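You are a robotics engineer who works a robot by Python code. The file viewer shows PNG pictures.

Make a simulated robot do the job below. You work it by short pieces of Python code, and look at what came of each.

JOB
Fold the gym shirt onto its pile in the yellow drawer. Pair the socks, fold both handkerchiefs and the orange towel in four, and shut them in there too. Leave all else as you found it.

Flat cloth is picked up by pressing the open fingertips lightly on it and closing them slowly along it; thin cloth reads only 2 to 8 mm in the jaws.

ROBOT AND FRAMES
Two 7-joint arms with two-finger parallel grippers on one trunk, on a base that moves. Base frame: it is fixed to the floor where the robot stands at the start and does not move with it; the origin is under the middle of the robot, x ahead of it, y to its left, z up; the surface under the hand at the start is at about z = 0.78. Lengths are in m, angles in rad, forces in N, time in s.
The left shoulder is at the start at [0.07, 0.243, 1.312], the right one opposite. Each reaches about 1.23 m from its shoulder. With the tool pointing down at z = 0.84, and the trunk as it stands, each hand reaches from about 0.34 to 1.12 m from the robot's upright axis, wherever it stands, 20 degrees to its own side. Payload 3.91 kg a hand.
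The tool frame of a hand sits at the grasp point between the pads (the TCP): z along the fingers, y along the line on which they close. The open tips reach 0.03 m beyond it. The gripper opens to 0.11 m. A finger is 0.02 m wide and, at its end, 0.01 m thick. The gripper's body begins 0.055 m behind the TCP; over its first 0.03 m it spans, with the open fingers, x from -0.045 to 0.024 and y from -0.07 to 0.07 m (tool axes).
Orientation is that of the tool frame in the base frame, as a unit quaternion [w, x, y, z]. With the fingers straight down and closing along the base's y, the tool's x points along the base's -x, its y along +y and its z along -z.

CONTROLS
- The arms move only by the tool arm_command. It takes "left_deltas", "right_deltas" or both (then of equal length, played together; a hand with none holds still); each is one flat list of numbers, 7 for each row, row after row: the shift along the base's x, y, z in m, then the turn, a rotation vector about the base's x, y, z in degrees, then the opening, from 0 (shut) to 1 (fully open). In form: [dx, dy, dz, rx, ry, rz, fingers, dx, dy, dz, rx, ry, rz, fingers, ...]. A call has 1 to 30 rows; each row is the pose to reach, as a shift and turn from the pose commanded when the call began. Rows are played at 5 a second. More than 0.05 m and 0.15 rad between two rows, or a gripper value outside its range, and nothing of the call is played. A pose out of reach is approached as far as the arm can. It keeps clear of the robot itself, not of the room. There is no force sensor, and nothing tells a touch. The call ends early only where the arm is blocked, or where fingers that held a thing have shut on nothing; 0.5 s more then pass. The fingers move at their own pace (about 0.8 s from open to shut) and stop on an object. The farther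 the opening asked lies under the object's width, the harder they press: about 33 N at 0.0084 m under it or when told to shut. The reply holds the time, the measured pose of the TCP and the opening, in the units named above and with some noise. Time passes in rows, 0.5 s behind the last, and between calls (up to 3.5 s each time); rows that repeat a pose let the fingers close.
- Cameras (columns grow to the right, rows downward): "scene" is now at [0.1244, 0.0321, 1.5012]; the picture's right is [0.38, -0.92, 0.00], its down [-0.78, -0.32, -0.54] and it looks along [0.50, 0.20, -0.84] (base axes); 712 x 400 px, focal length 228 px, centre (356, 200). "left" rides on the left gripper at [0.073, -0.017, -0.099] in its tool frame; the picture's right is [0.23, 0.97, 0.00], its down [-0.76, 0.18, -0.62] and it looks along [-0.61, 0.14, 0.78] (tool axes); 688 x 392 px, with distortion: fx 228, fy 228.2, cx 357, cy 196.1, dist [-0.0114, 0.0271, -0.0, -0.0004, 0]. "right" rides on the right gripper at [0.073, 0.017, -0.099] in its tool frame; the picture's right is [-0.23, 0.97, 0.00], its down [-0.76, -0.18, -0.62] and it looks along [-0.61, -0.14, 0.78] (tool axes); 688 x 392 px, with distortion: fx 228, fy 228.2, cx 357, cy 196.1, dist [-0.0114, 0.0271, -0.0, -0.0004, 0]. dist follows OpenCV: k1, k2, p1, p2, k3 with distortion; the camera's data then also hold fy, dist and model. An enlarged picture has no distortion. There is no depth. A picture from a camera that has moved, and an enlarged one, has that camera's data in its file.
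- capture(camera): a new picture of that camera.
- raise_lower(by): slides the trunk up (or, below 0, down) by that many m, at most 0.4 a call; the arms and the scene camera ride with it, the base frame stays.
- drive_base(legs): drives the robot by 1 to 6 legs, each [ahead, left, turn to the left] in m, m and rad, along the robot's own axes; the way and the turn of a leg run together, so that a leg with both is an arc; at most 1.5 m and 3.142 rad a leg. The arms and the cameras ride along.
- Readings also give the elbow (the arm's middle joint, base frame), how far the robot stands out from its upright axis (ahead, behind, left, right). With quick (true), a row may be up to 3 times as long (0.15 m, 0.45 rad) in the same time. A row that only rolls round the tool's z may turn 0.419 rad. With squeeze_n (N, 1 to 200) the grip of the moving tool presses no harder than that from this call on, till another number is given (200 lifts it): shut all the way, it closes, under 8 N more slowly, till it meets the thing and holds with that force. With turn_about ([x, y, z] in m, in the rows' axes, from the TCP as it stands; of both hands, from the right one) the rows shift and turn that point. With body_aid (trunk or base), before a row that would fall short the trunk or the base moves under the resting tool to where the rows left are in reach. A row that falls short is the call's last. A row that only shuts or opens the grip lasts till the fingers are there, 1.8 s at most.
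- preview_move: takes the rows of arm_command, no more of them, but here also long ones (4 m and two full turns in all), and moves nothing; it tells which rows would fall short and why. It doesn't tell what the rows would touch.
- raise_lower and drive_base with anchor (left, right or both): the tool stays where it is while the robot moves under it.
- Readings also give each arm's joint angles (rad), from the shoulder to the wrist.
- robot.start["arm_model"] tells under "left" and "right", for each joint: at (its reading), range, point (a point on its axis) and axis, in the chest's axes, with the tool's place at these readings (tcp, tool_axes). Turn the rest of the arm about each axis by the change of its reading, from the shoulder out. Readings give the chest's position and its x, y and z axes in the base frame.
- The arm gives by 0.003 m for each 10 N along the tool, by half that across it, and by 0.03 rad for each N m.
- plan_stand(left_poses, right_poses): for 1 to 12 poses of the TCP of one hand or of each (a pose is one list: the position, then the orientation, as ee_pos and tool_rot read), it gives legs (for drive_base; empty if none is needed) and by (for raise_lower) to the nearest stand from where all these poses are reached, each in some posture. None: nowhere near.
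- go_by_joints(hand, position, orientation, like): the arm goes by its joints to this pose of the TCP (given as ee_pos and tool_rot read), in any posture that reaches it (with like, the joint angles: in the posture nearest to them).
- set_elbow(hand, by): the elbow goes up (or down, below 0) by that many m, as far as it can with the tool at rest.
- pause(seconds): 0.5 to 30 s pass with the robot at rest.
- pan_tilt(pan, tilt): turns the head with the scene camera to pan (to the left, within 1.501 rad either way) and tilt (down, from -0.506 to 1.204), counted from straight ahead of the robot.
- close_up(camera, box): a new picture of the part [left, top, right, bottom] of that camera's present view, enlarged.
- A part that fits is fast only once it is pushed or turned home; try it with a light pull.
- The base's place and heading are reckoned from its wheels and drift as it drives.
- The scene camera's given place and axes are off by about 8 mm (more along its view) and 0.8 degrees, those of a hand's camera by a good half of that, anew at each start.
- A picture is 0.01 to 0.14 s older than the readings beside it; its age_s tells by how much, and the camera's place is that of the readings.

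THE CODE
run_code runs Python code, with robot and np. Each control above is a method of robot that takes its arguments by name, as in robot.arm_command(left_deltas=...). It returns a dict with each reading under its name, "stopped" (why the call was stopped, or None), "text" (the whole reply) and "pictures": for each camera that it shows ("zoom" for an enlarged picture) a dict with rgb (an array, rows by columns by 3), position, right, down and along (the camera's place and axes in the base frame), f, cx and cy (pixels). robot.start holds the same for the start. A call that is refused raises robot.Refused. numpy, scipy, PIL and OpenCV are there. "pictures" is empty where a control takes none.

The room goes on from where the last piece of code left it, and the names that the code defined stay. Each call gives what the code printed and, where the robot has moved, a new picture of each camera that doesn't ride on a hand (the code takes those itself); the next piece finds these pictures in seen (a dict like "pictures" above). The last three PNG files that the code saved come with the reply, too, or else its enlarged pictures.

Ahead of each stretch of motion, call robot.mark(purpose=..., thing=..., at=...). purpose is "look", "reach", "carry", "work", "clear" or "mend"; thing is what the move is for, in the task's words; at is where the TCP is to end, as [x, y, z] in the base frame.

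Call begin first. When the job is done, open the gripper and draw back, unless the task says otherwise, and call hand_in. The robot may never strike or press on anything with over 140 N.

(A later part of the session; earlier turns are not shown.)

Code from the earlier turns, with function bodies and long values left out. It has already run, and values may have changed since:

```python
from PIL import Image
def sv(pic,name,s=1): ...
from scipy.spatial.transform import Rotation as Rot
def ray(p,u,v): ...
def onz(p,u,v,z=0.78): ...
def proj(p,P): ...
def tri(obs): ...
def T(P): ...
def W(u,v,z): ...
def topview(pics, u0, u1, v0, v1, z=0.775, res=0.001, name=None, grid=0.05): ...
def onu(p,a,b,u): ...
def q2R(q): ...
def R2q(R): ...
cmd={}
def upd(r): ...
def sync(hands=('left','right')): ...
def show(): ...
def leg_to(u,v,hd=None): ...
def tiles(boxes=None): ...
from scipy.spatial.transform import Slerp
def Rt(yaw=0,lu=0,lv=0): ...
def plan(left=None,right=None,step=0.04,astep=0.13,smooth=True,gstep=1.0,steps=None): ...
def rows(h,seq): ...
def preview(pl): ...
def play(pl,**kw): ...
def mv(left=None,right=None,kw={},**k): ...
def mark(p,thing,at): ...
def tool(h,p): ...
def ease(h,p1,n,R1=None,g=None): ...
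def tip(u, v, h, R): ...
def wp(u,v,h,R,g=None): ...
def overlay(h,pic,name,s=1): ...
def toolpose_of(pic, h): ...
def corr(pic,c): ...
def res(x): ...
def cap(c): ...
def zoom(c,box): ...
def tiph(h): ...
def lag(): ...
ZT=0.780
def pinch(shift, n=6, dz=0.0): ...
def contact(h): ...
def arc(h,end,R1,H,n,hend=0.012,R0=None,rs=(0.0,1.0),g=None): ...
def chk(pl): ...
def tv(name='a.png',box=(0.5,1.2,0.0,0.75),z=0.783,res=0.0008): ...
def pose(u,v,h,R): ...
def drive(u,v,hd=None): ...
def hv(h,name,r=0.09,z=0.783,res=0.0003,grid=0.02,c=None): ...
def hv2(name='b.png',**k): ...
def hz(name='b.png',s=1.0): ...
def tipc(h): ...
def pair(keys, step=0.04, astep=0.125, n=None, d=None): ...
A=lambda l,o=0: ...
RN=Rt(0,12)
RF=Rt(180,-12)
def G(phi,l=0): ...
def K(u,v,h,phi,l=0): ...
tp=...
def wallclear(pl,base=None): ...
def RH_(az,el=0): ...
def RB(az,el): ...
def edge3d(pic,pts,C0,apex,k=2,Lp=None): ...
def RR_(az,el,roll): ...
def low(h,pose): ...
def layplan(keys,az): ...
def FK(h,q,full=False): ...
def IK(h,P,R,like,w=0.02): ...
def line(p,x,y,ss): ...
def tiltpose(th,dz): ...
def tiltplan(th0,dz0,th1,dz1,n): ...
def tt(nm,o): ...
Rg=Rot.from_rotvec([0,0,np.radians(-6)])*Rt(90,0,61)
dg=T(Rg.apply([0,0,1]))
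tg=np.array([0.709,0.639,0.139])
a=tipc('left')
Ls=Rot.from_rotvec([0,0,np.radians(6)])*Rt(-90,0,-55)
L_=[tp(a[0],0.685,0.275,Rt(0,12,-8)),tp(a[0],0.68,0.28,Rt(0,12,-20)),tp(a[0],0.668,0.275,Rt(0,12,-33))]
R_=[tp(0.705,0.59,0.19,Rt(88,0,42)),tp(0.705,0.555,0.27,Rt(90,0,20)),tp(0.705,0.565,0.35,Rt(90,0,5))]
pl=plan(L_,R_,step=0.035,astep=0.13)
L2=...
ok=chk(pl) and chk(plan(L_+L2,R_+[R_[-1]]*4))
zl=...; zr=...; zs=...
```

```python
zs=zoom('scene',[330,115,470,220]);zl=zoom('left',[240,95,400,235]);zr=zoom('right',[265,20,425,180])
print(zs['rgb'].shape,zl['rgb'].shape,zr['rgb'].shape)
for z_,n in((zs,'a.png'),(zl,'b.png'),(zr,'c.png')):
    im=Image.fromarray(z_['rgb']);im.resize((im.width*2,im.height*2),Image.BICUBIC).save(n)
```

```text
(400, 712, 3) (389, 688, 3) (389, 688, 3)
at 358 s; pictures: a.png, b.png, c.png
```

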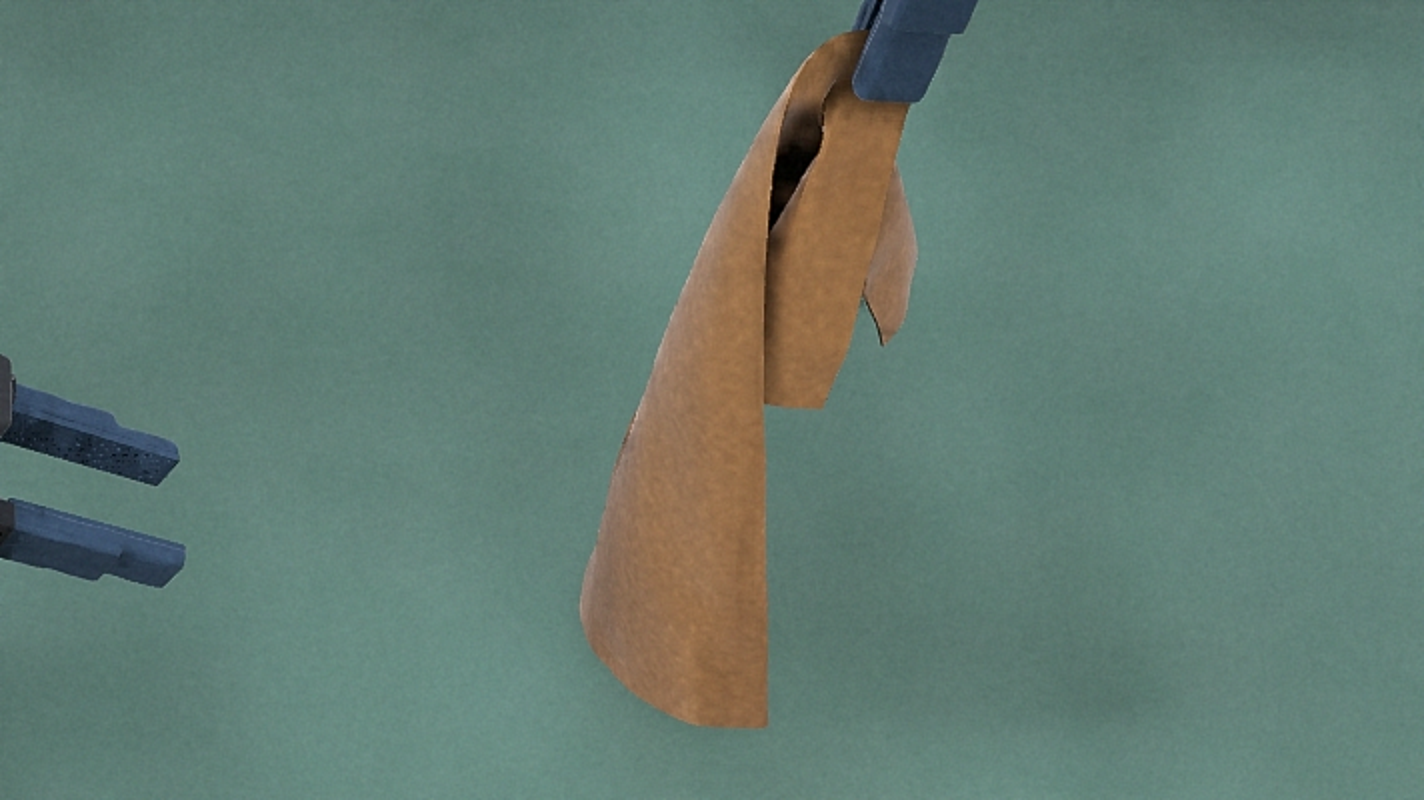

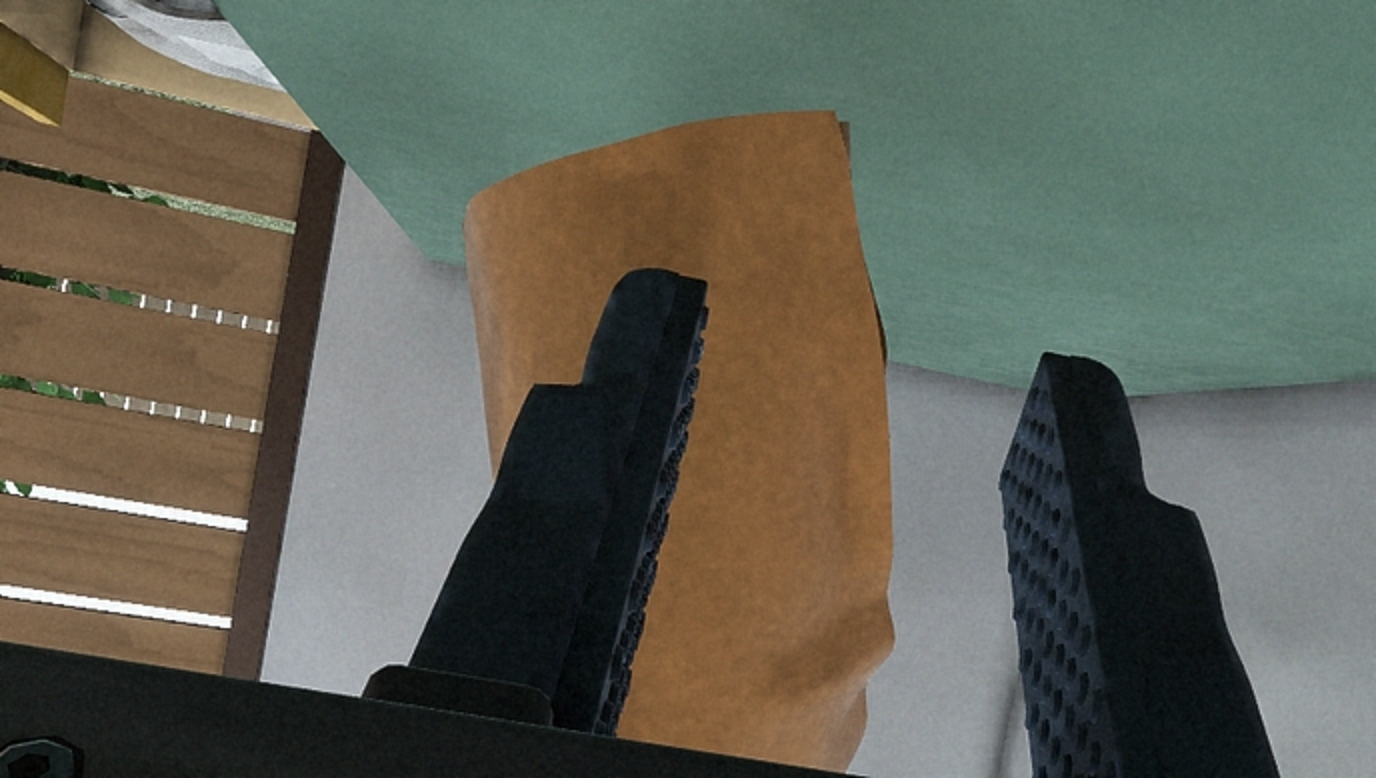

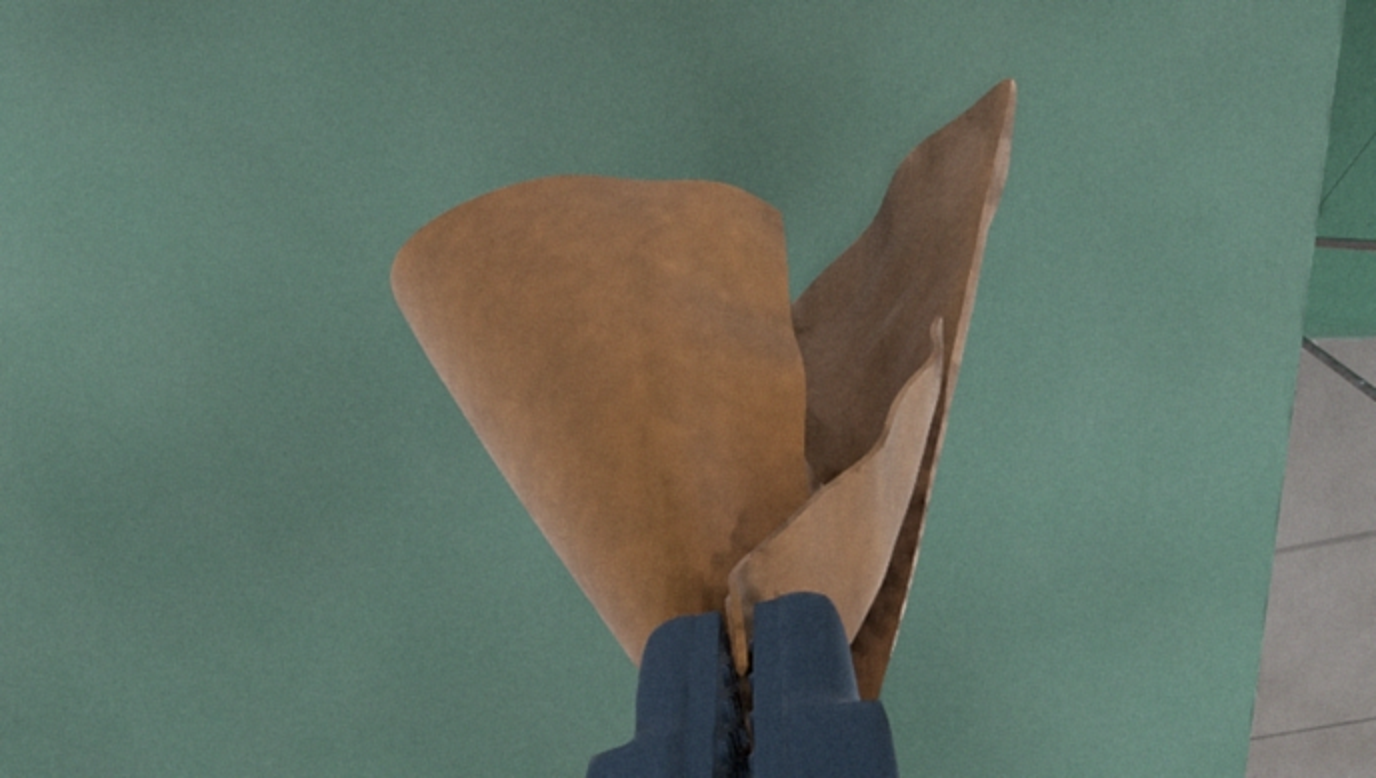

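```python
E=tt('L end',[(zs,384,362.5),(zr,506,40)])
tt('bulge',[(zs,345,361),(zl,234,102)])
tt('corner',[(zs,296,278),(zl,417,56)])
print('L end in left',proj(zl,E))
# crease line: points on the scene silhouette against the right camera's silhouette
pr=np.array([[506,40],[497,100],[483,150],[475,200],[465,250],[453,300],[441,348]],float)
def along(p1,xy,p2,poly):
    best=None
    for i in range(len(poly)-1):
        for s in np.linspace(0,1,30):
            q=poly[i]+(poly[i+1]-poly[i])*s;X,e=tri([(p1,*xy),(p2,*q)])
            if best is None or e[0]<best[1]: best=(X,e[0],q)
    return np.round(T(best[0])-[0,0,ZT],4),round(best[1],4),np.round(best[2])
for y in(350,330,300,250,200): print(y,along(zs,(383,y),zr,pr))
eb=np.array([[506,40],[480,62],[455,77],[443,100],[420,127],[398,152]],float)
for xy in((370,363),(355,363),(345,361),(330,354)): print(xy,along(zs,xy,zr,eb))
el=np.array([[234,102],[260,87],[300,74],[345,62],[380,57],[417,56]],float)
for xy in((345,361),(330,354),(312,341),(298,325),(291,303)): print('left',xy,along(zs,xy,zl,el))
```

```text
L end [0.6225 0.5605 0.0891] [0.0004 0.0004]
bulge [0.6271 0.5914 0.086 ] [0.0008 0.0008]
corner [0.7217 0.6213 0.0504] [0.007 0.007]
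L end in left [[228.8872 113.8974]]
350 (array([0.6265, 0.5639, 0.1035]), np.float64(0.0001), array([504.,  54.]))
330 (array([0.6324, 0.5673, 0.1256]), np.float64(0.0002), array([501.,  73.]))
300 (array([0.6409, 0.5724, 0.1568]), np.float64(0.0), array([496., 103.]))
250 (array([0.6556, 0.579 , 0.2015]), np.float64(0.0001), array([482., 153.]))
200 (array([0.6671, 0.5858, 0.2445]), np.float64(0.0001), array([473., 212.]))
(370, 363) (array([0.6306, 0.5685, 0.0732]), np.float64(0.0001), array([488.,  55.]))
(355, 363) (array([0.6402, 0.5769, 0.0548]), np.float64(0.0), array([470.,  68.]))
(345, 361) (array([0.6488, 0.5825, 0.0419]), np.float64(0.0001), array([455.,  77.]))
(330, 354) (array([0.6577, 0.5943, 0.0384]), np.float64(0.0001), array([444.,  98.]))
left (345, 361) (array([0.6271, 0.5914, 0.086 ]), np.float64(0.0008), array([234., 102.]))
left (330, 354) (array([0.6339, 0.6029, 0.0838]), np.float64(0.0), array([245.,  96.]))
left (312, 341) (array([0.652 , 0.6149, 0.0732]), np.float64(0.0), array([283.,  79.]))
left (298, 325) (array([0.6733, 0.6241, 0.0633]), np.float64(0.0001), array([329.,  66.]))
left (291, 303) (array([0.7025, 0.627 , 0.0518]), np.float64(0.0001), array([391.,  57.]))
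at 358 s; pictures: none, as the robot has not moved
```

```python
b=tipc('right');Rr0=cmd['right'][1];ang=-125
Q=Rot.from_rotvec([0,0,np.radians(ang)]);pv=W(b[0],b[1],0)
Ep=T(pv+Q.apply(E-pv))-[0,0,ZT];inw=T(Q.apply(W(0.15,0.99,0)));print(Ep,inw)
az=np.degrees(np.arctan2(inw[1],inw[0]));Lg=Rot.from_rotvec([0,0,np.radians(az+90)])*Rt(-90,0,-58);dg=T(Lg.apply([0,0,1]));print(az,dg)
st=Ep+[0,0,0.012]-0.065*dg
n=20;s=0.5-0.5*np.cos(np.pi*np.arange(1,n+1)/n);s=np.cumsum(np.minimum(1,np.minimum(np.arange(1,n+1),np.arange(n,0,-1))/3.5));s/=s[-1]
plR=[(W(b[0],b[1],ZT+b[2])-0.03*(Rot.from_rotvec([0,0,np.radians(ang*x)])*Rr0).apply([0,0,1]),Rot.from_rotvec([0,0,np.radians(ang*x)])*Rr0,0.0) for x in s]
p0,Rl0,g0=cmd['left'];p1=W(*tp(*st,Lg)[0]);sl=Slerp([0,1],Rot.concatenate([Rl0,Lg]));s2=0.5-0.5*np.cos(np.pi*np.clip((np.arange(1,n+1)-8)/(n-8),0,1))
plL=[(p0+(p1-p0)*x,sl(x),g0) for x in s2]
pl={'left':plL,'right':plR};print(st,low('left',plL[-1]))
if chk(pl):
    mark('mend','orange towel',T(p1));play(pl);show()
```

```text
[0.7486 0.6351 0.0891] [ 0.7249 -0.6907  0.    ]
-43.61564818416412 [ 0.614  -0.585  -0.5299]
[0.7087 0.6732 0.1356] 0.112
left max step 0.017338165477807945 0.0914538471758663
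right max step 0.0003270839768501732 0.12517730290942974
preview 20 rows: every row is in reach
left tcp [0.6912 0.6915 0.9314] cmd [0.6903 0.6907 0.9315] open 0.0397 elbow [0.4374 1.2693 0.909 ] q [ 0.41  0.66 -1.08  2.37  0.12 -1.03  0.65]
right tcp [0.7027 0.5663 1.1596] cmd [0.7029 0.5665 1.1599] open 0.0028 elbow [0.6035 0.083  1.362 ] q [ 1.71  0.88 -1.63  2.37  1.59 -1.58  2.09]
base [0.1661 0.7265] -0.5681670923324823 chest z 1.3141 t 362.9 stopped None
at 363 s; pictures: scene
```

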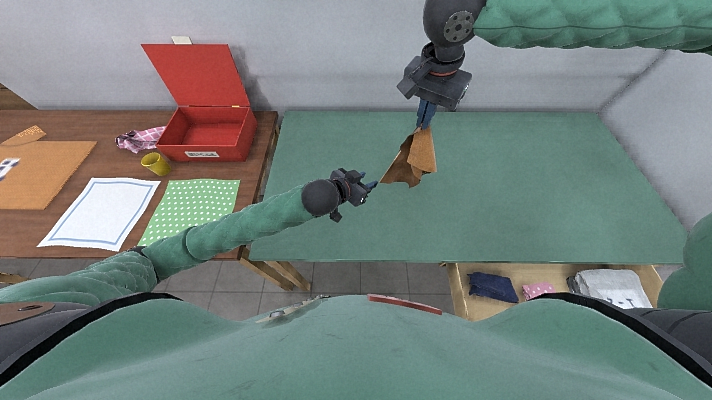

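```python
zs=zoom('scene',[330,115,470,220]);zl=zoom('left',[270,95,430,235]);zr=zoom('right',[265,20,425,180])
for z_,n in((zs,'a.png'),(zl,'b.png'),(zr,'c.png')):
    im=Image.fromarray(z_['rgb']);im.resize((im.width*2,im.height*2),Image.BICUBIC).save(n)
    print(proj(z_,W(Ep[0],Ep[1],Ep[2]+ZT))*2)
```

```text
[[563.0028 473.8426]]
[[706.4715 113.7534]]
[[1014.2487   95.5538]]
at 364 s; pictures: a.png, b.png, c.png
```

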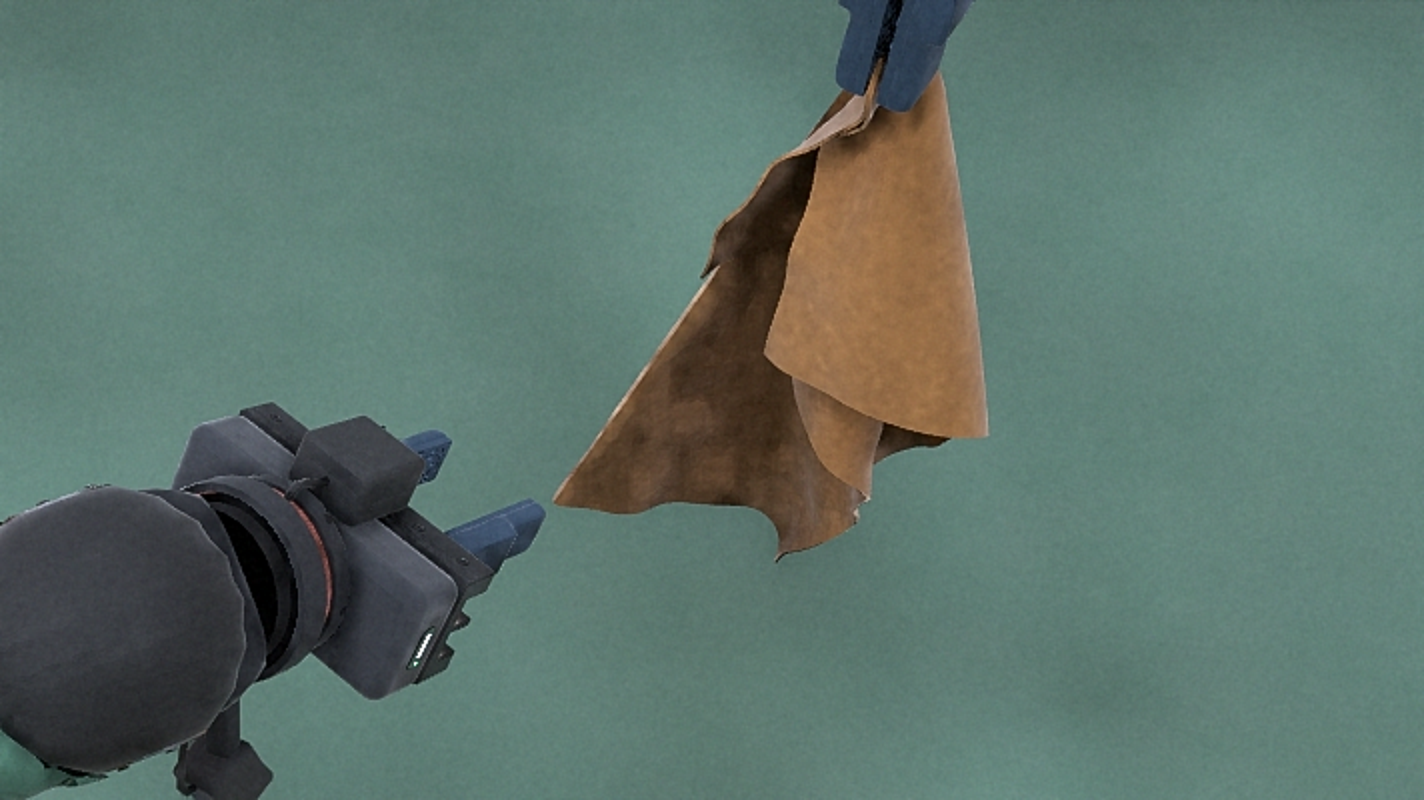

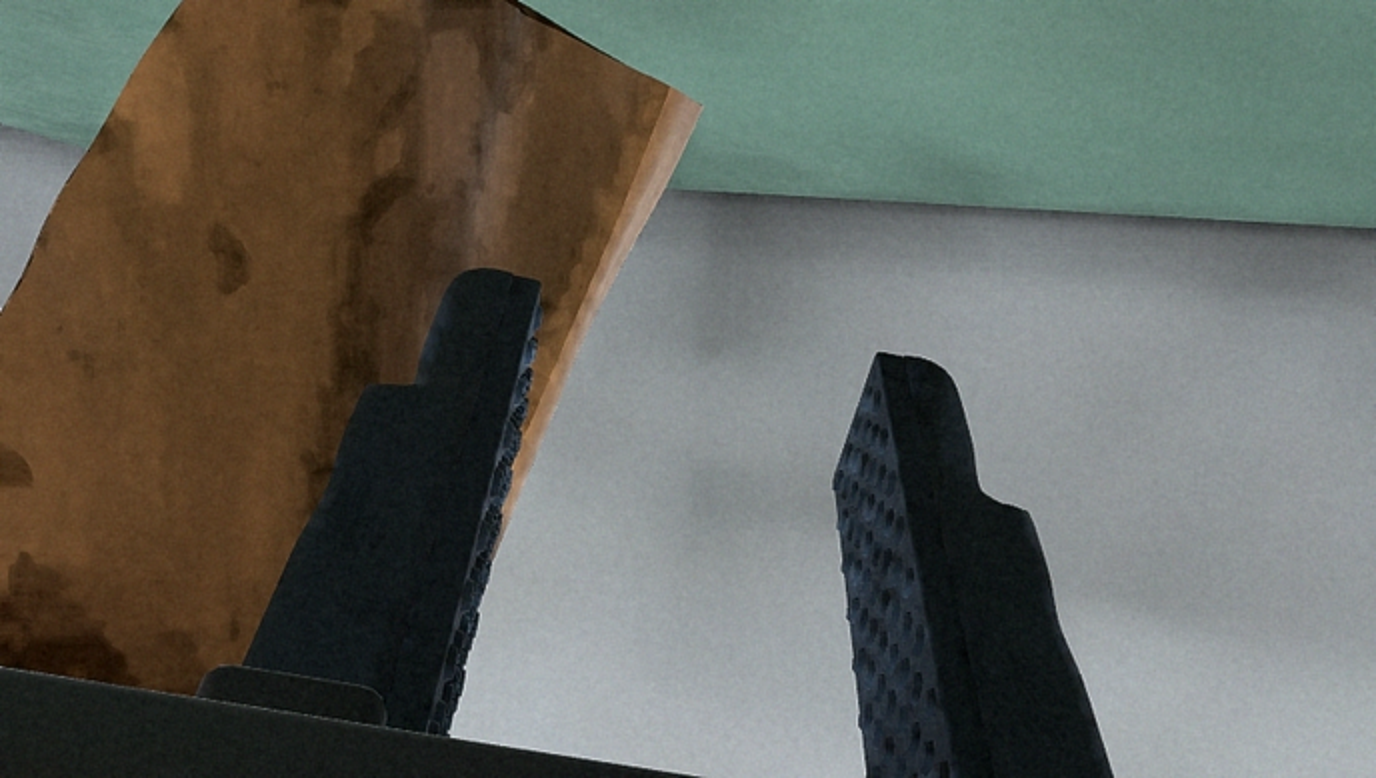

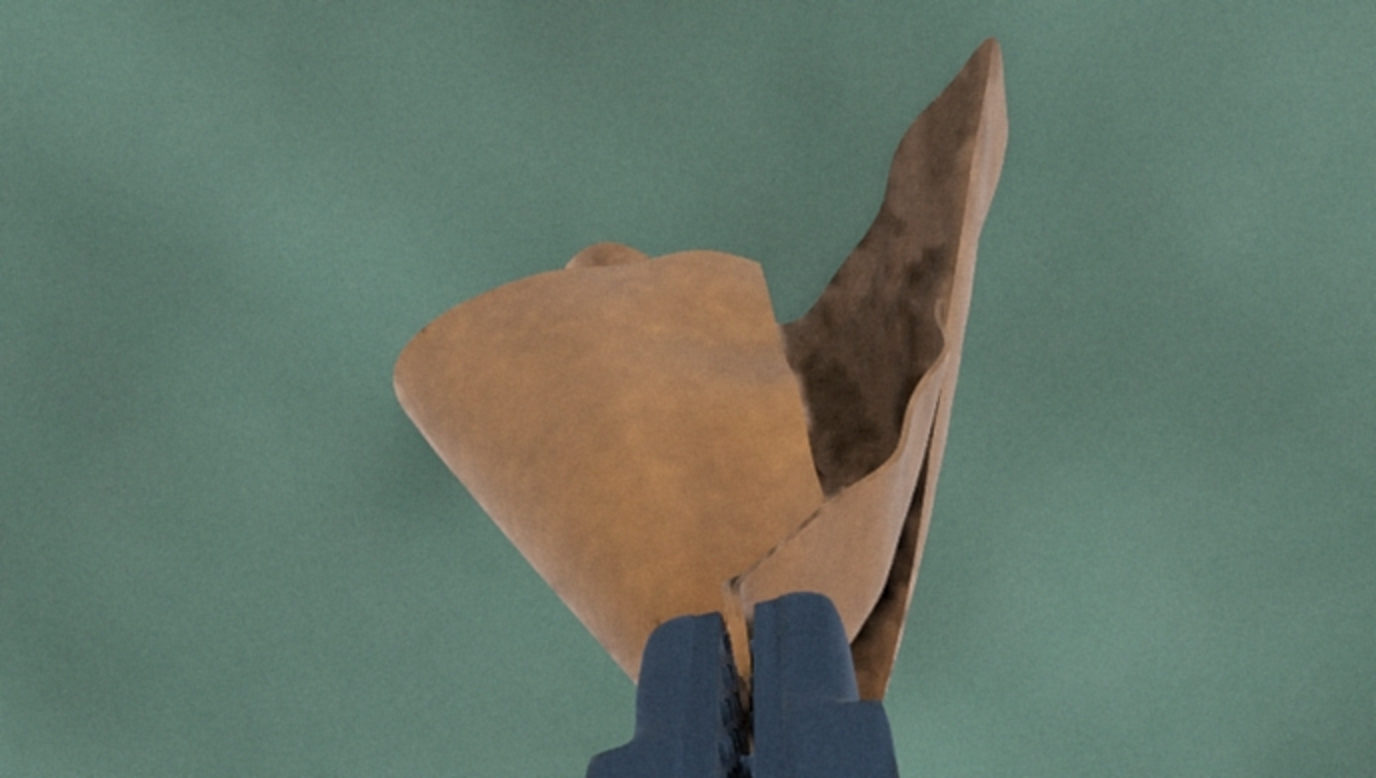

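```python
zs=zoom('scene',[330,115,470,220]);zl=zoom('left',[270,60,430,200]);zr=zoom('right',[265,10,425,170])
for z_,n in((zs,'a.png'),(zl,'b.png'),(zr,'c.png')): Image.fromarray(z_['rgb']).save(n)
```

```text
at 364 s; pictures: a.png, b.png, c.png
```

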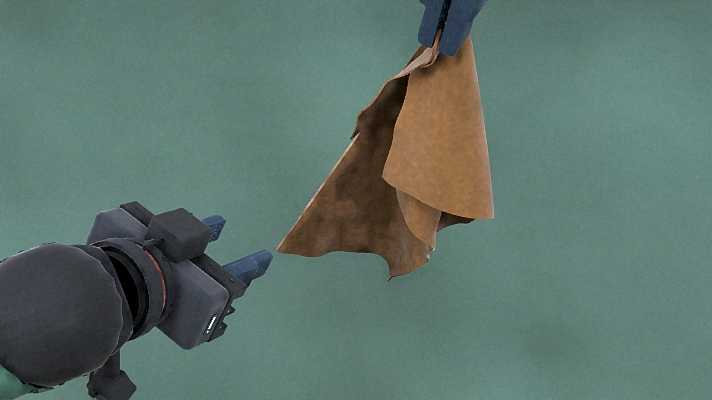

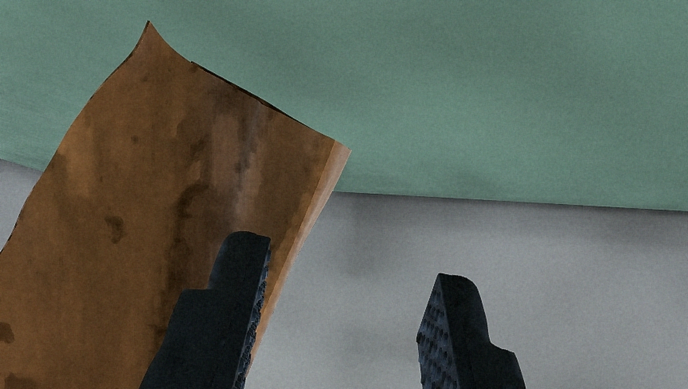

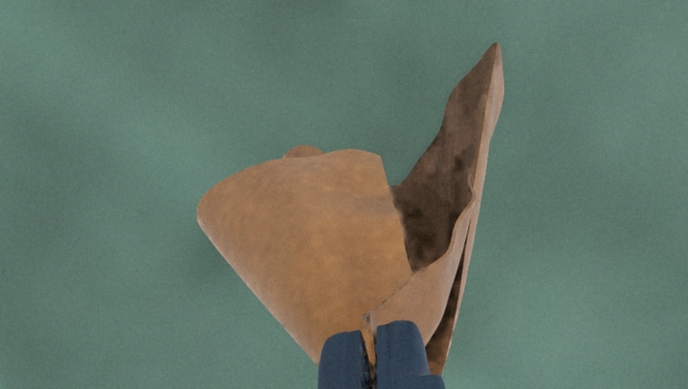

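```python
E=tt('L end',[(zs,277,251),(zr,497,42),(zl,343,144)])
tt('corner',[(zs,389,281),(zl,149,20)])
cl=np.array([[343,144],[320,190],[295,240],[275,290],[255,345]],float)
for xy in((290,232),(305,211),(325,183),(345,154)): print('crease',xy,along(zs,xy,zl,cl))
eb=np.array([[343,144],[320,131],[285,113],[240,86],[192,62],[165,42],[149,20]],float)
for xy in((295,255),(315,257),(335,251),(360,252),(380,257)): print('edge',xy,along(zs,xy,zl,eb))
```

```text
L end [0.7339 0.6406 0.0899] [0.0008 0.001  0.0019]
corner [0.7322 0.5335 0.0427] [0.0012 0.0012]
crease (290, 232) (array([0.7376, 0.6306, 0.1115]), np.float64(0.0), array([308., 214.]))
crease (305, 211) (array([0.738 , 0.6209, 0.1402]), np.float64(0.0), array([272., 299.]))
crease (325, 183) (array([0.7515, 0.6048, 0.1582]), np.float64(0.0012), array([255., 345.]))
crease (345, 154) (array([0.7756, 0.5844, 0.162 ]), np.float64(0.0044), array([255., 345.]))
edge (295, 255) (array([0.7329, 0.6238, 0.0836]), np.float64(0.0), array([298., 120.]))
edge (315, 257) (array([0.7355, 0.6051, 0.0764]), np.float64(0.0), array([266., 102.]))
edge (335, 251) (array([0.747 , 0.5851, 0.0686]), np.float64(0.0), array([254.,  94.]))
edge (360, 252) (array([0.7519, 0.5603, 0.0592]), np.float64(0.0001), array([223.,  78.]))
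edge (380, 257) (array([0.7511, 0.5409, 0.0523]), np.float64(0.0001), array([194.,  63.]))
at 364 s; pictures: none, as the robot has not moved
```

```python
Lg=Rot.from_rotvec([0,0,np.radians(12)])*Rt(-90,0,-60);dg=T(Lg.apply([0,0,1]));tg=np.array([0.736,0.6215,0.102])
L_=[tp(*(tg-0.045*dg),Lg,0.04),tp(*(tg-0.02*dg),Lg,0.04),tp(*tg,Lg,0.04)]
mark('mend','orange towel',L_[-1][0])
r=robot.set_elbow(hand='left',by=0.13);upd(r)
pl=plan(L_,None,steps=[0.03,0.016,0.011],astep=0.12)
if chk(pl):
    play(pl);show()
    zs=zoom('scene',[345,150,435,200]);zl=zoom('left',[270,75,430,215]);zr=zoom('right',[300,10,460,130])
    for z_,n in((zs,'a.png'),(zl,'b.png'),(zr,'c.png')): Image.fromarray(z_['rgb']).save(n)
```

```text
left max step 0.017060975724730965 0.11186507749477238
preview 9 rows: every row is in reach
left tcp [0.7319 0.6478 0.8963] cmd [0.7306 0.6469 0.897 ] open 0.0397 elbow [0.6517 1.2819 1.152 ] q [ 1.22  0.7  -1.88  2.12  0.45 -0.29  0.67]
right tcp [0.7031 0.5657 1.1596] cmd [0.7029 0.5665 1.1599] open 0.0028 elbow [0.6031 0.0821 1.362 ] q [ 1.71  0.88 -1.63  2.38  1.59 -1.58  2.09]
base [0.1661 0.7265] -0.5681670923324823 chest z 1.3142 t 367.6 stopped None
at 368 s; pictures: scene, a.png, b.png, c.png
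```

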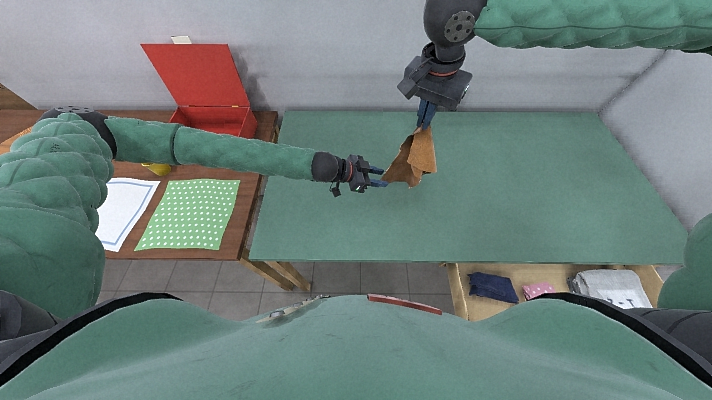

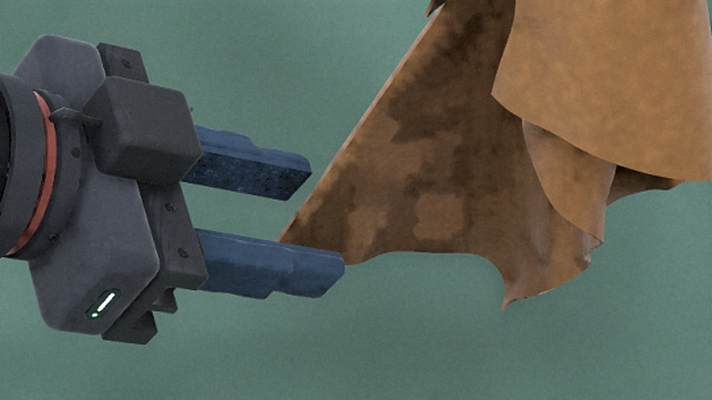

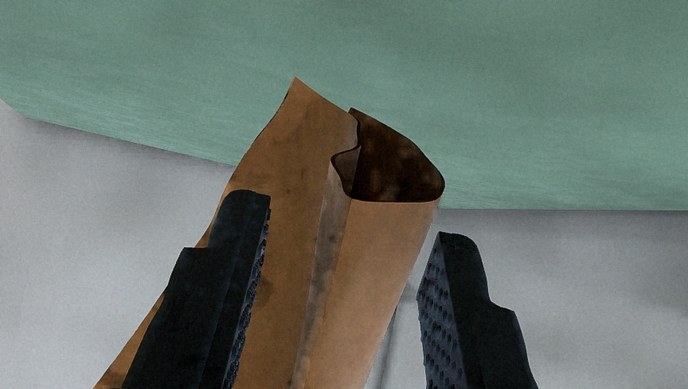

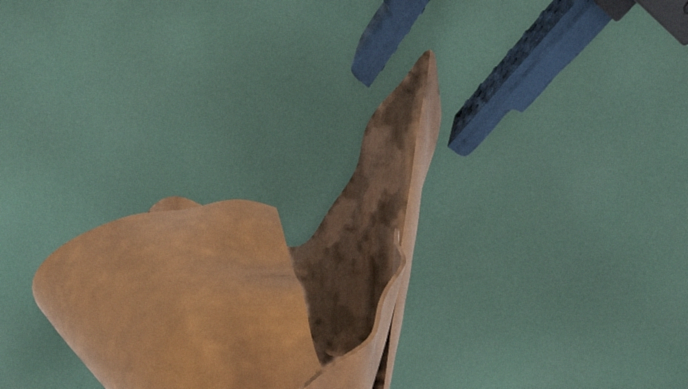

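```python
pinch({'left':(0,0)},n=4);lag()
zs=zoom('scene',[345,150,435,200]);zl=zoom('left',[270,75,430,215]);zr=zoom('right',[300,10,460,130])
for z_,n in((zs,'a.png'),(zl,'b.png'),(zr,'c.png')): Image.fromarray(z_['rgb']).save(n)
```

```text
left tip z 0.8726 lag [ 1.5035  0.646  -0.7   ] open 0.0027
right tip z 1.1289 lag [ 0.1441 -0.7964 -0.2858] open 0.0028
at 374 s; pictures: scene, a.png, b.png, c.png
```

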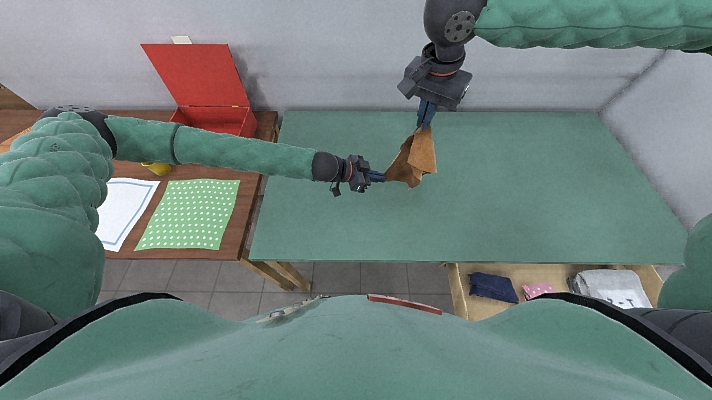

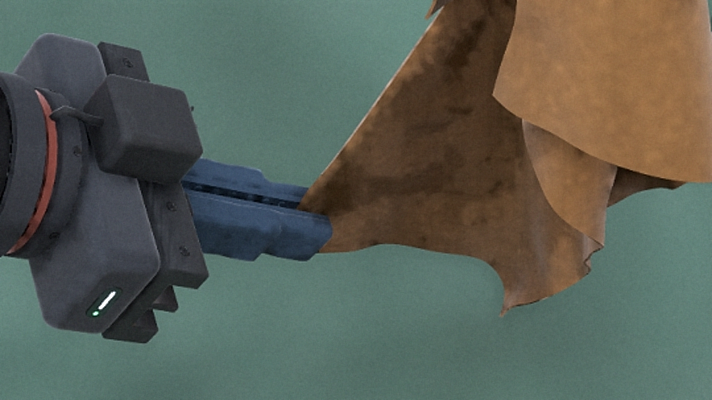

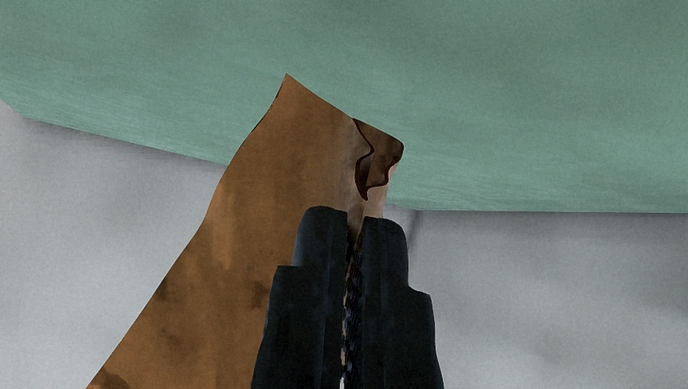

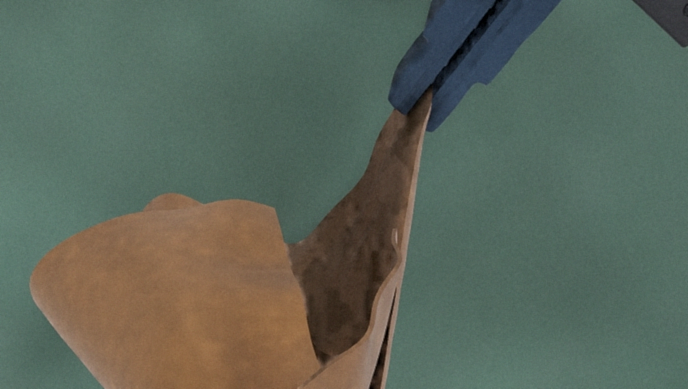

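```python
L_=[tp(0.745,0.68,0.125,Rt(-84,0,-48)),tp(0.78,0.765,0.17,Rt(-88,0,-25)),tp(0.85,0.814,0.18,Rt(-90,5,-3))]
R_=[tp(0.72,0.56,0.335,Rt(5,0,3)),tp(0.775,0.545,0.265,Rt(55,0,2)),tp(0.85,0.546,0.18,Rt(90,5,3))]
pl=plan(L_,R_,step=0.03,astep=0.135)
print([round(np.linalg.norm((p[0]+0.03*p[1].apply([0,0,1]))-(q[0]+0.03*q[1].apply([0,0,1]))),3) for p,q in zip(pl['left'],pl['right'])])
if chk(pl):
    mark('mend','orange towel',(0.85,0.68,ZT+0.21));play(pl);show();lag()
    zl=zoom('left',[235,55,475,195]);zr=zoom('right',[240,55,480,195]);zs=zoom('scene',[300,110,430,183])
    Image.fromarray(np.hstack([zl['rgb'],zr['rgb']])).save('b.png');Image.fromarray(zs['rgb']).save('a.png')
```

```text
[np.float64(0.255), np.float64(0.253), np.float64(0.25), np.float64(0.247), np.float64(0.244), np.float64(0.242), np.float64(0.239), np.float64(0.235), np.float64(0.232), np.float64(0.231), np.float64(0.233), np.float64(0.238), np.float64(0.245), np.float64(0.251), np.float64(0.256), np.float64(0.261), np.float64(0.268)]
left max step 0.01898481542622139 0.08294900853917016
right max step 0.027081516694972666 0.12931553046611663
preview 17 rows: every row is in reach
left tcp [0.8482 0.8169 0.99  ] cmd [0.8474 0.8156 0.9898] open 0.0027 elbow [0.6474 1.2947 1.167 ] q [ 1.22  0.73 -1.4   2.03  1.23 -1.54 -0.29]
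right tcp [0.8466 0.5444 0.9893] cmd [0.8474 0.5444 0.9898] open 0.0028 elbow [0.6133 0.0907 1.275 ] q [ 1.5   0.86 -1.74  2.05  1.35 -1.31 -0.35]
base [0.1661 0.7265] -0.5681670923324823 chest z 1.3106 t 380.4 stopped None
left tip z 0.9593 lag [0.8206 1.3472 0.1552] open 0.0027
right tip z 0.9585 lag [-0.7618 -0.03   -0.5448] open 0.0028
at 382 s; pictures: scene, b.png, a.png
```

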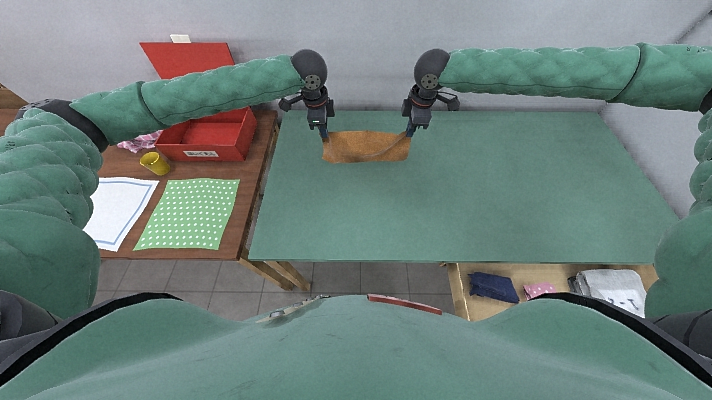

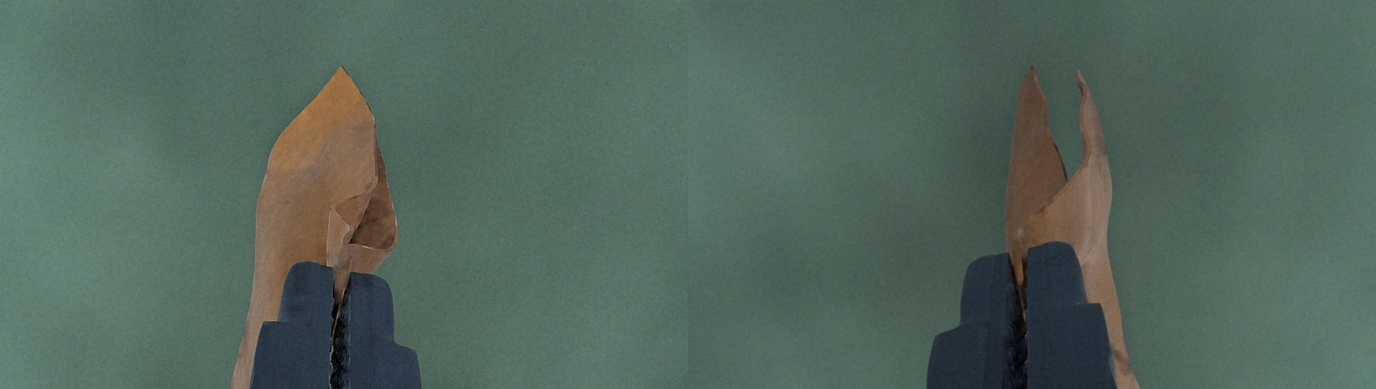

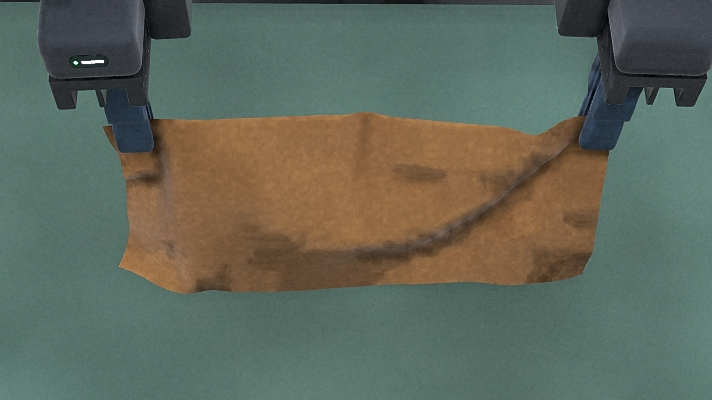

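```python
def onu(p,x,y,u):
    o,d=ray(p,x,y);o=T(o);d=T(d);return np.round(o+d*(u-o[0])/d[0]-[0,0,ZT],4)
for xy in((105,127),(160,120),(365,113),(535,135),(580,118),(610,150),(122,153)): print(xy,onu(zs,*xy,0.85))
tt('left corner',[(zs,119,267),(zl,343,66)]);tt('right near',[(zs,583,274),(zr,1079-688,70)]);tt('right far',[(zs,590,258),(zr,1033-688,66)])
for xy in((190,293),(350,288),(470,282),(530,285)): print(xy,onu(zs,*xy,0.84))
```

```text
(105, 127) [0.85   0.8333 0.1887]
(160, 120) [0.85   0.8008 0.1936]
(365, 113) [0.85   0.6824 0.1973]
(535, 135) [0.85   0.5816 0.1788]
(580, 118) [0.85   0.5575 0.1917]
(610, 150) [0.85   0.5348 0.1661]
(122, 153) [0.85   0.8262 0.168 ]
left corner [0.855  0.841  0.0601] [0.0021 0.0021]
right near [0.8369 0.5333 0.0669] [0.0007 0.0007]
right far [0.8515 0.5277 0.0668] [0.0004 0.0004]
(190, 293) [0.84   0.7955 0.0485]
(350, 288) [0.84   0.6875 0.0519]
(470, 282) [0.84   0.6073 0.0568]
(530, 285) [0.84   0.5665 0.053 ]
at 382 s; pictures: none, as the robot has not moved
```

```python
pl=pair([(0.87,0.68,0.143,-90,*A(8))],d=0.1405,n=5)
if chk(pl):
    mark('work','orange towel',(0.87,0.68,ZT+0.173));play(pl);lag()
    zl=zoom('left',[235,55,475,195]);zr=zoom('right',[240,55,480,195]);zs=zoom('scene',[300,115,430,188])
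    Image.fromarray(np.hstack([zl['rgb'],zr['rgb']])).save('b.png');Image.fromarray(zs['rgb']).save('a.png')
```

```text
left max step 0.013048206805597932 0.02313061788442386
right max step 0.013048206805597951 0.02313061788442389
preview 5 rows: every row is in reach
left tip z 0.9218 lag [ 1.0411  0.6035 -0.608 ] open 0.0027
right tip z 0.9222 lag [-0.1082 -0.5609 -0.208 ] open 0.0028
at 384 s; pictures: scene, b.png, a.png
```

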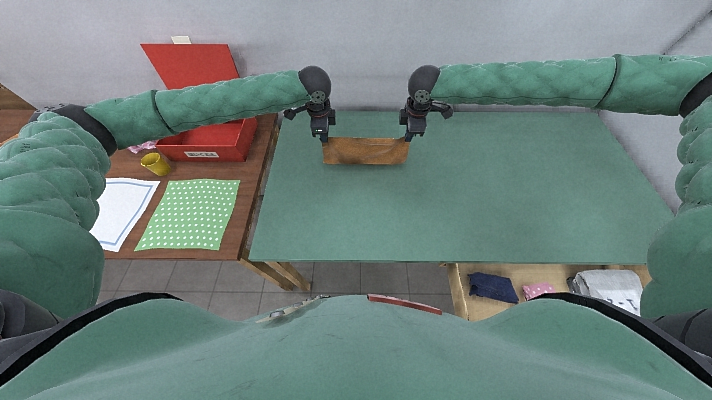

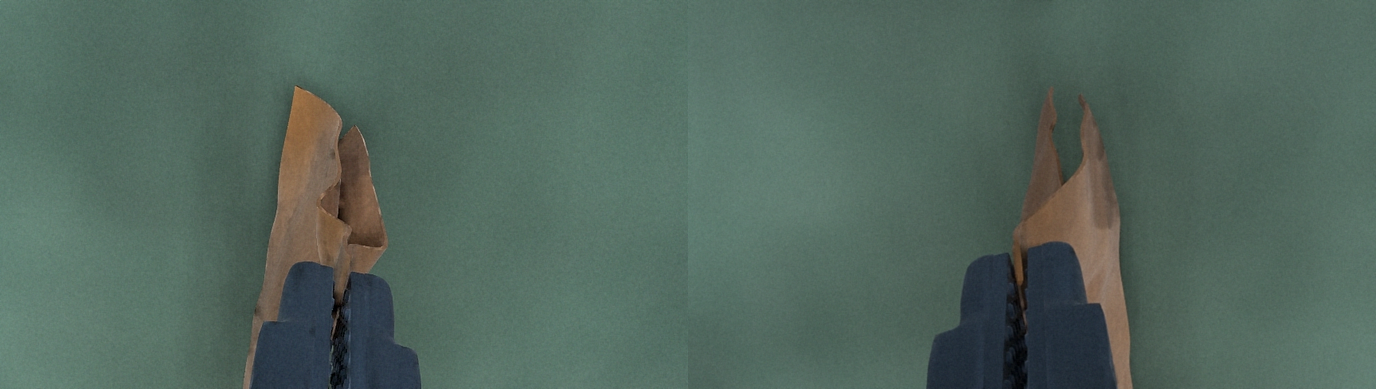

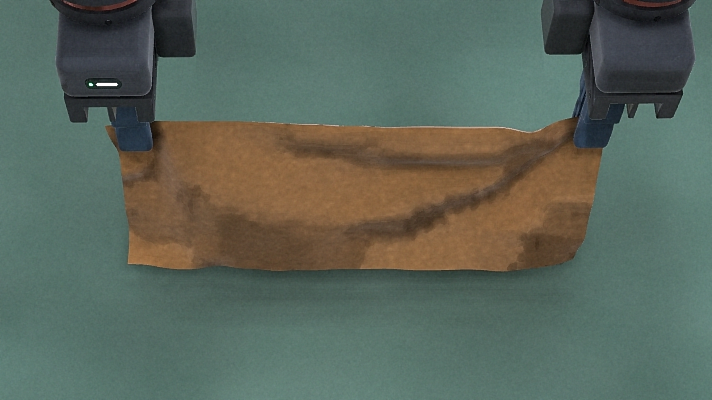

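```python
lay=[(0.85,0.68,0.121,-90,*A(15)),(0.82,0.68,0.102,-90,*A(23)),(0.77,0.68,0.055,-90,*A(35)),(0.71,0.68,0.013,-90,*A(47))]
pl=pair(lay,step=0.022)
if chk(pl):
    mark('work','orange towel',T(pl['left'][-1][0]+pl['right'][-1][0])/2);play(pl);lag();show()
    tv('a.png',box=(0.6,1.0,0.42,0.94),res=0.0006);hz('b.png')
```

```text
left max step 0.02283514713251615 0.08114645560609512
right max step 0.022835147132516068 0.0811464556060952
preview 12 rows: every row is in reach
left tip z 0.7894 lag [ 1.0964  1.2644 -0.36  ] open 0.0027
right tip z 0.7895 lag [-0.1317 -0.0838 -0.26  ] open 0.0028
left tcp [0.6892 0.8218 0.8131] cmd [0.6881 0.8205 0.8135] open 0.0027 elbow [0.554  1.3129 1.04  ] q [ 0.86  0.78 -1.76  2.29 -0.09 -1.52  0.15]
right tcp [0.6879 0.5394 0.8132] cmd [0.6881 0.5395 0.8135] open 0.0028 elbow [0.5453 0.0742 1.125 ] q [ 1.07  0.9  -2.    2.32 -0.1  -1.4   0.28]
base [0.1661 0.7265] -0.5681670923324823 chest z 1.3144 t 387.0 stopped None
at 387 s; pictures: scene, a.png, b.png
```

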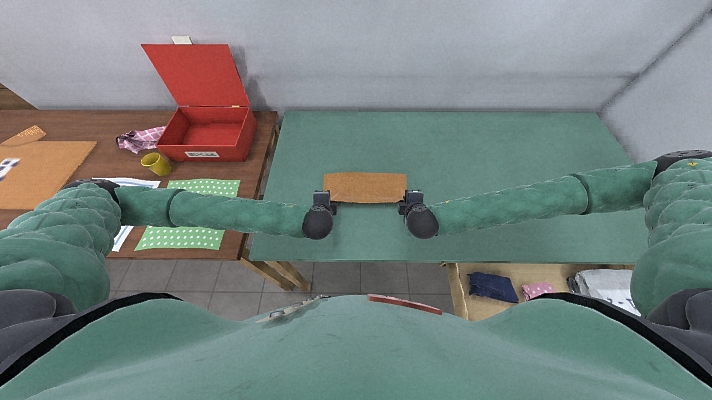

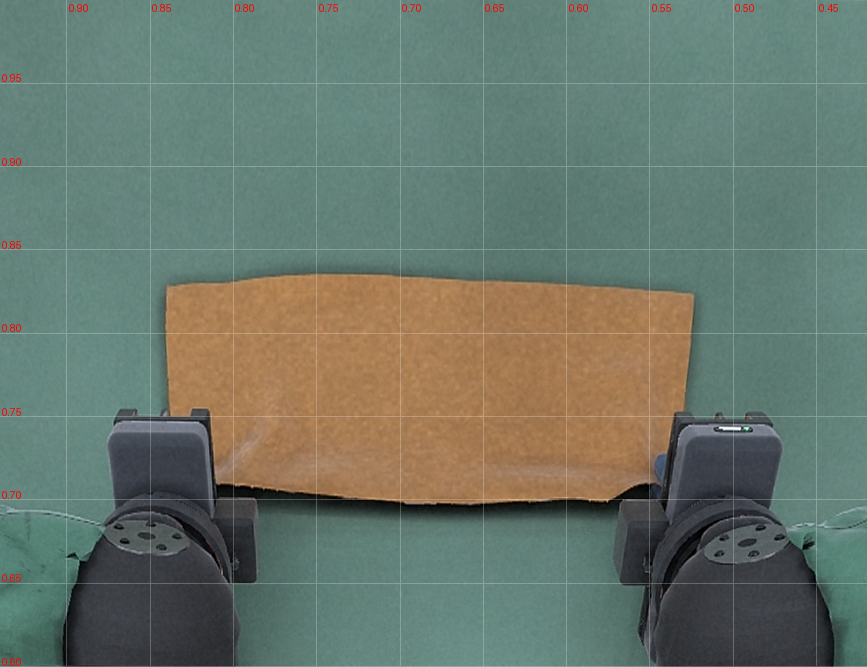

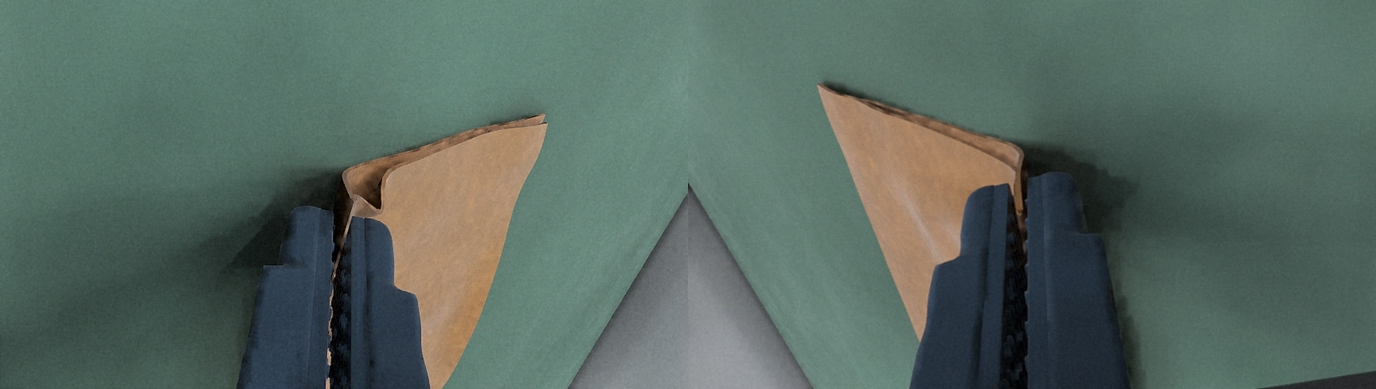

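```python
a,b=tipc('left'),tipc('right');g2=0.058
L_=[tp(a[0]-0.002,a[1],0.019,A(47)[0],0.018),tp(a[0]-0.032,a[1],0.035,A(47)[0],0.02),tp(0.675,0.80,0.07,Rt(-65,30),0.035),tp(0.69,0.74,0.065,Rt(-20,15),0.05),tp(0.705,0.688,0.04,RN,g2)]
R_=[tp(b[0]-0.002,b[1],0.019,A(47)[1],0.018),tp(b[0]-0.032,b[1],0.035,A(47)[1],0.02),tp(0.73,0.55,0.08,Rt(115,20),0.035),tp(0.815,0.61,0.07,Rt(160,-5),0.05),tp(0.822,0.677,0.04,RF,g2)]
p1=plan(L_[:1],R_[:1],step=0.01,gstep=0.08)
if chk(plan(L_,R_,step=0.035,astep=0.14)):
    mark('clear','orange towel',L_[1][0]);play(p1)
    pl=plan(L_[1:],R_[1:],step=0.03,astep=0.14)
    mark('reach','orange towel',L_[-1][0]);play(pl);show()
    tv('a.png',box=(0.6,1.0,0.42,0.94),res=0.0006);hv2('b.png',r=0.17,res=0.0005);hz('c.png')
```

```text
left max step 0.035687051200555375 0.13134185505285978
right max step 0.03581377551932252 0.1375536061478197
preview 15 rows: every row is in reach
left tcp [0.7001 0.6891 0.8488] cmd [0.6988 0.688  0.8493] open 0.0581 elbow [0.532  1.1548 0.896 ] q [ 0.58  0.43 -1.14  2.13  0.53 -1.85  1.3 ]
right tcp [0.8287 0.6763 0.8493] cmd [0.8282 0.677  0.8493] open 0.0583 elbow [0.7246 0.2487 1.259 ] q [ 1.49  0.49 -2.01  1.78  1.61 -1.18 -1.89]
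base [0.1661 0.7265] -0.5681670923324823 chest z 1.3139 t 391.9 stopped None
at 392 s; pictures: scene, a.png, b.png, c.png
```

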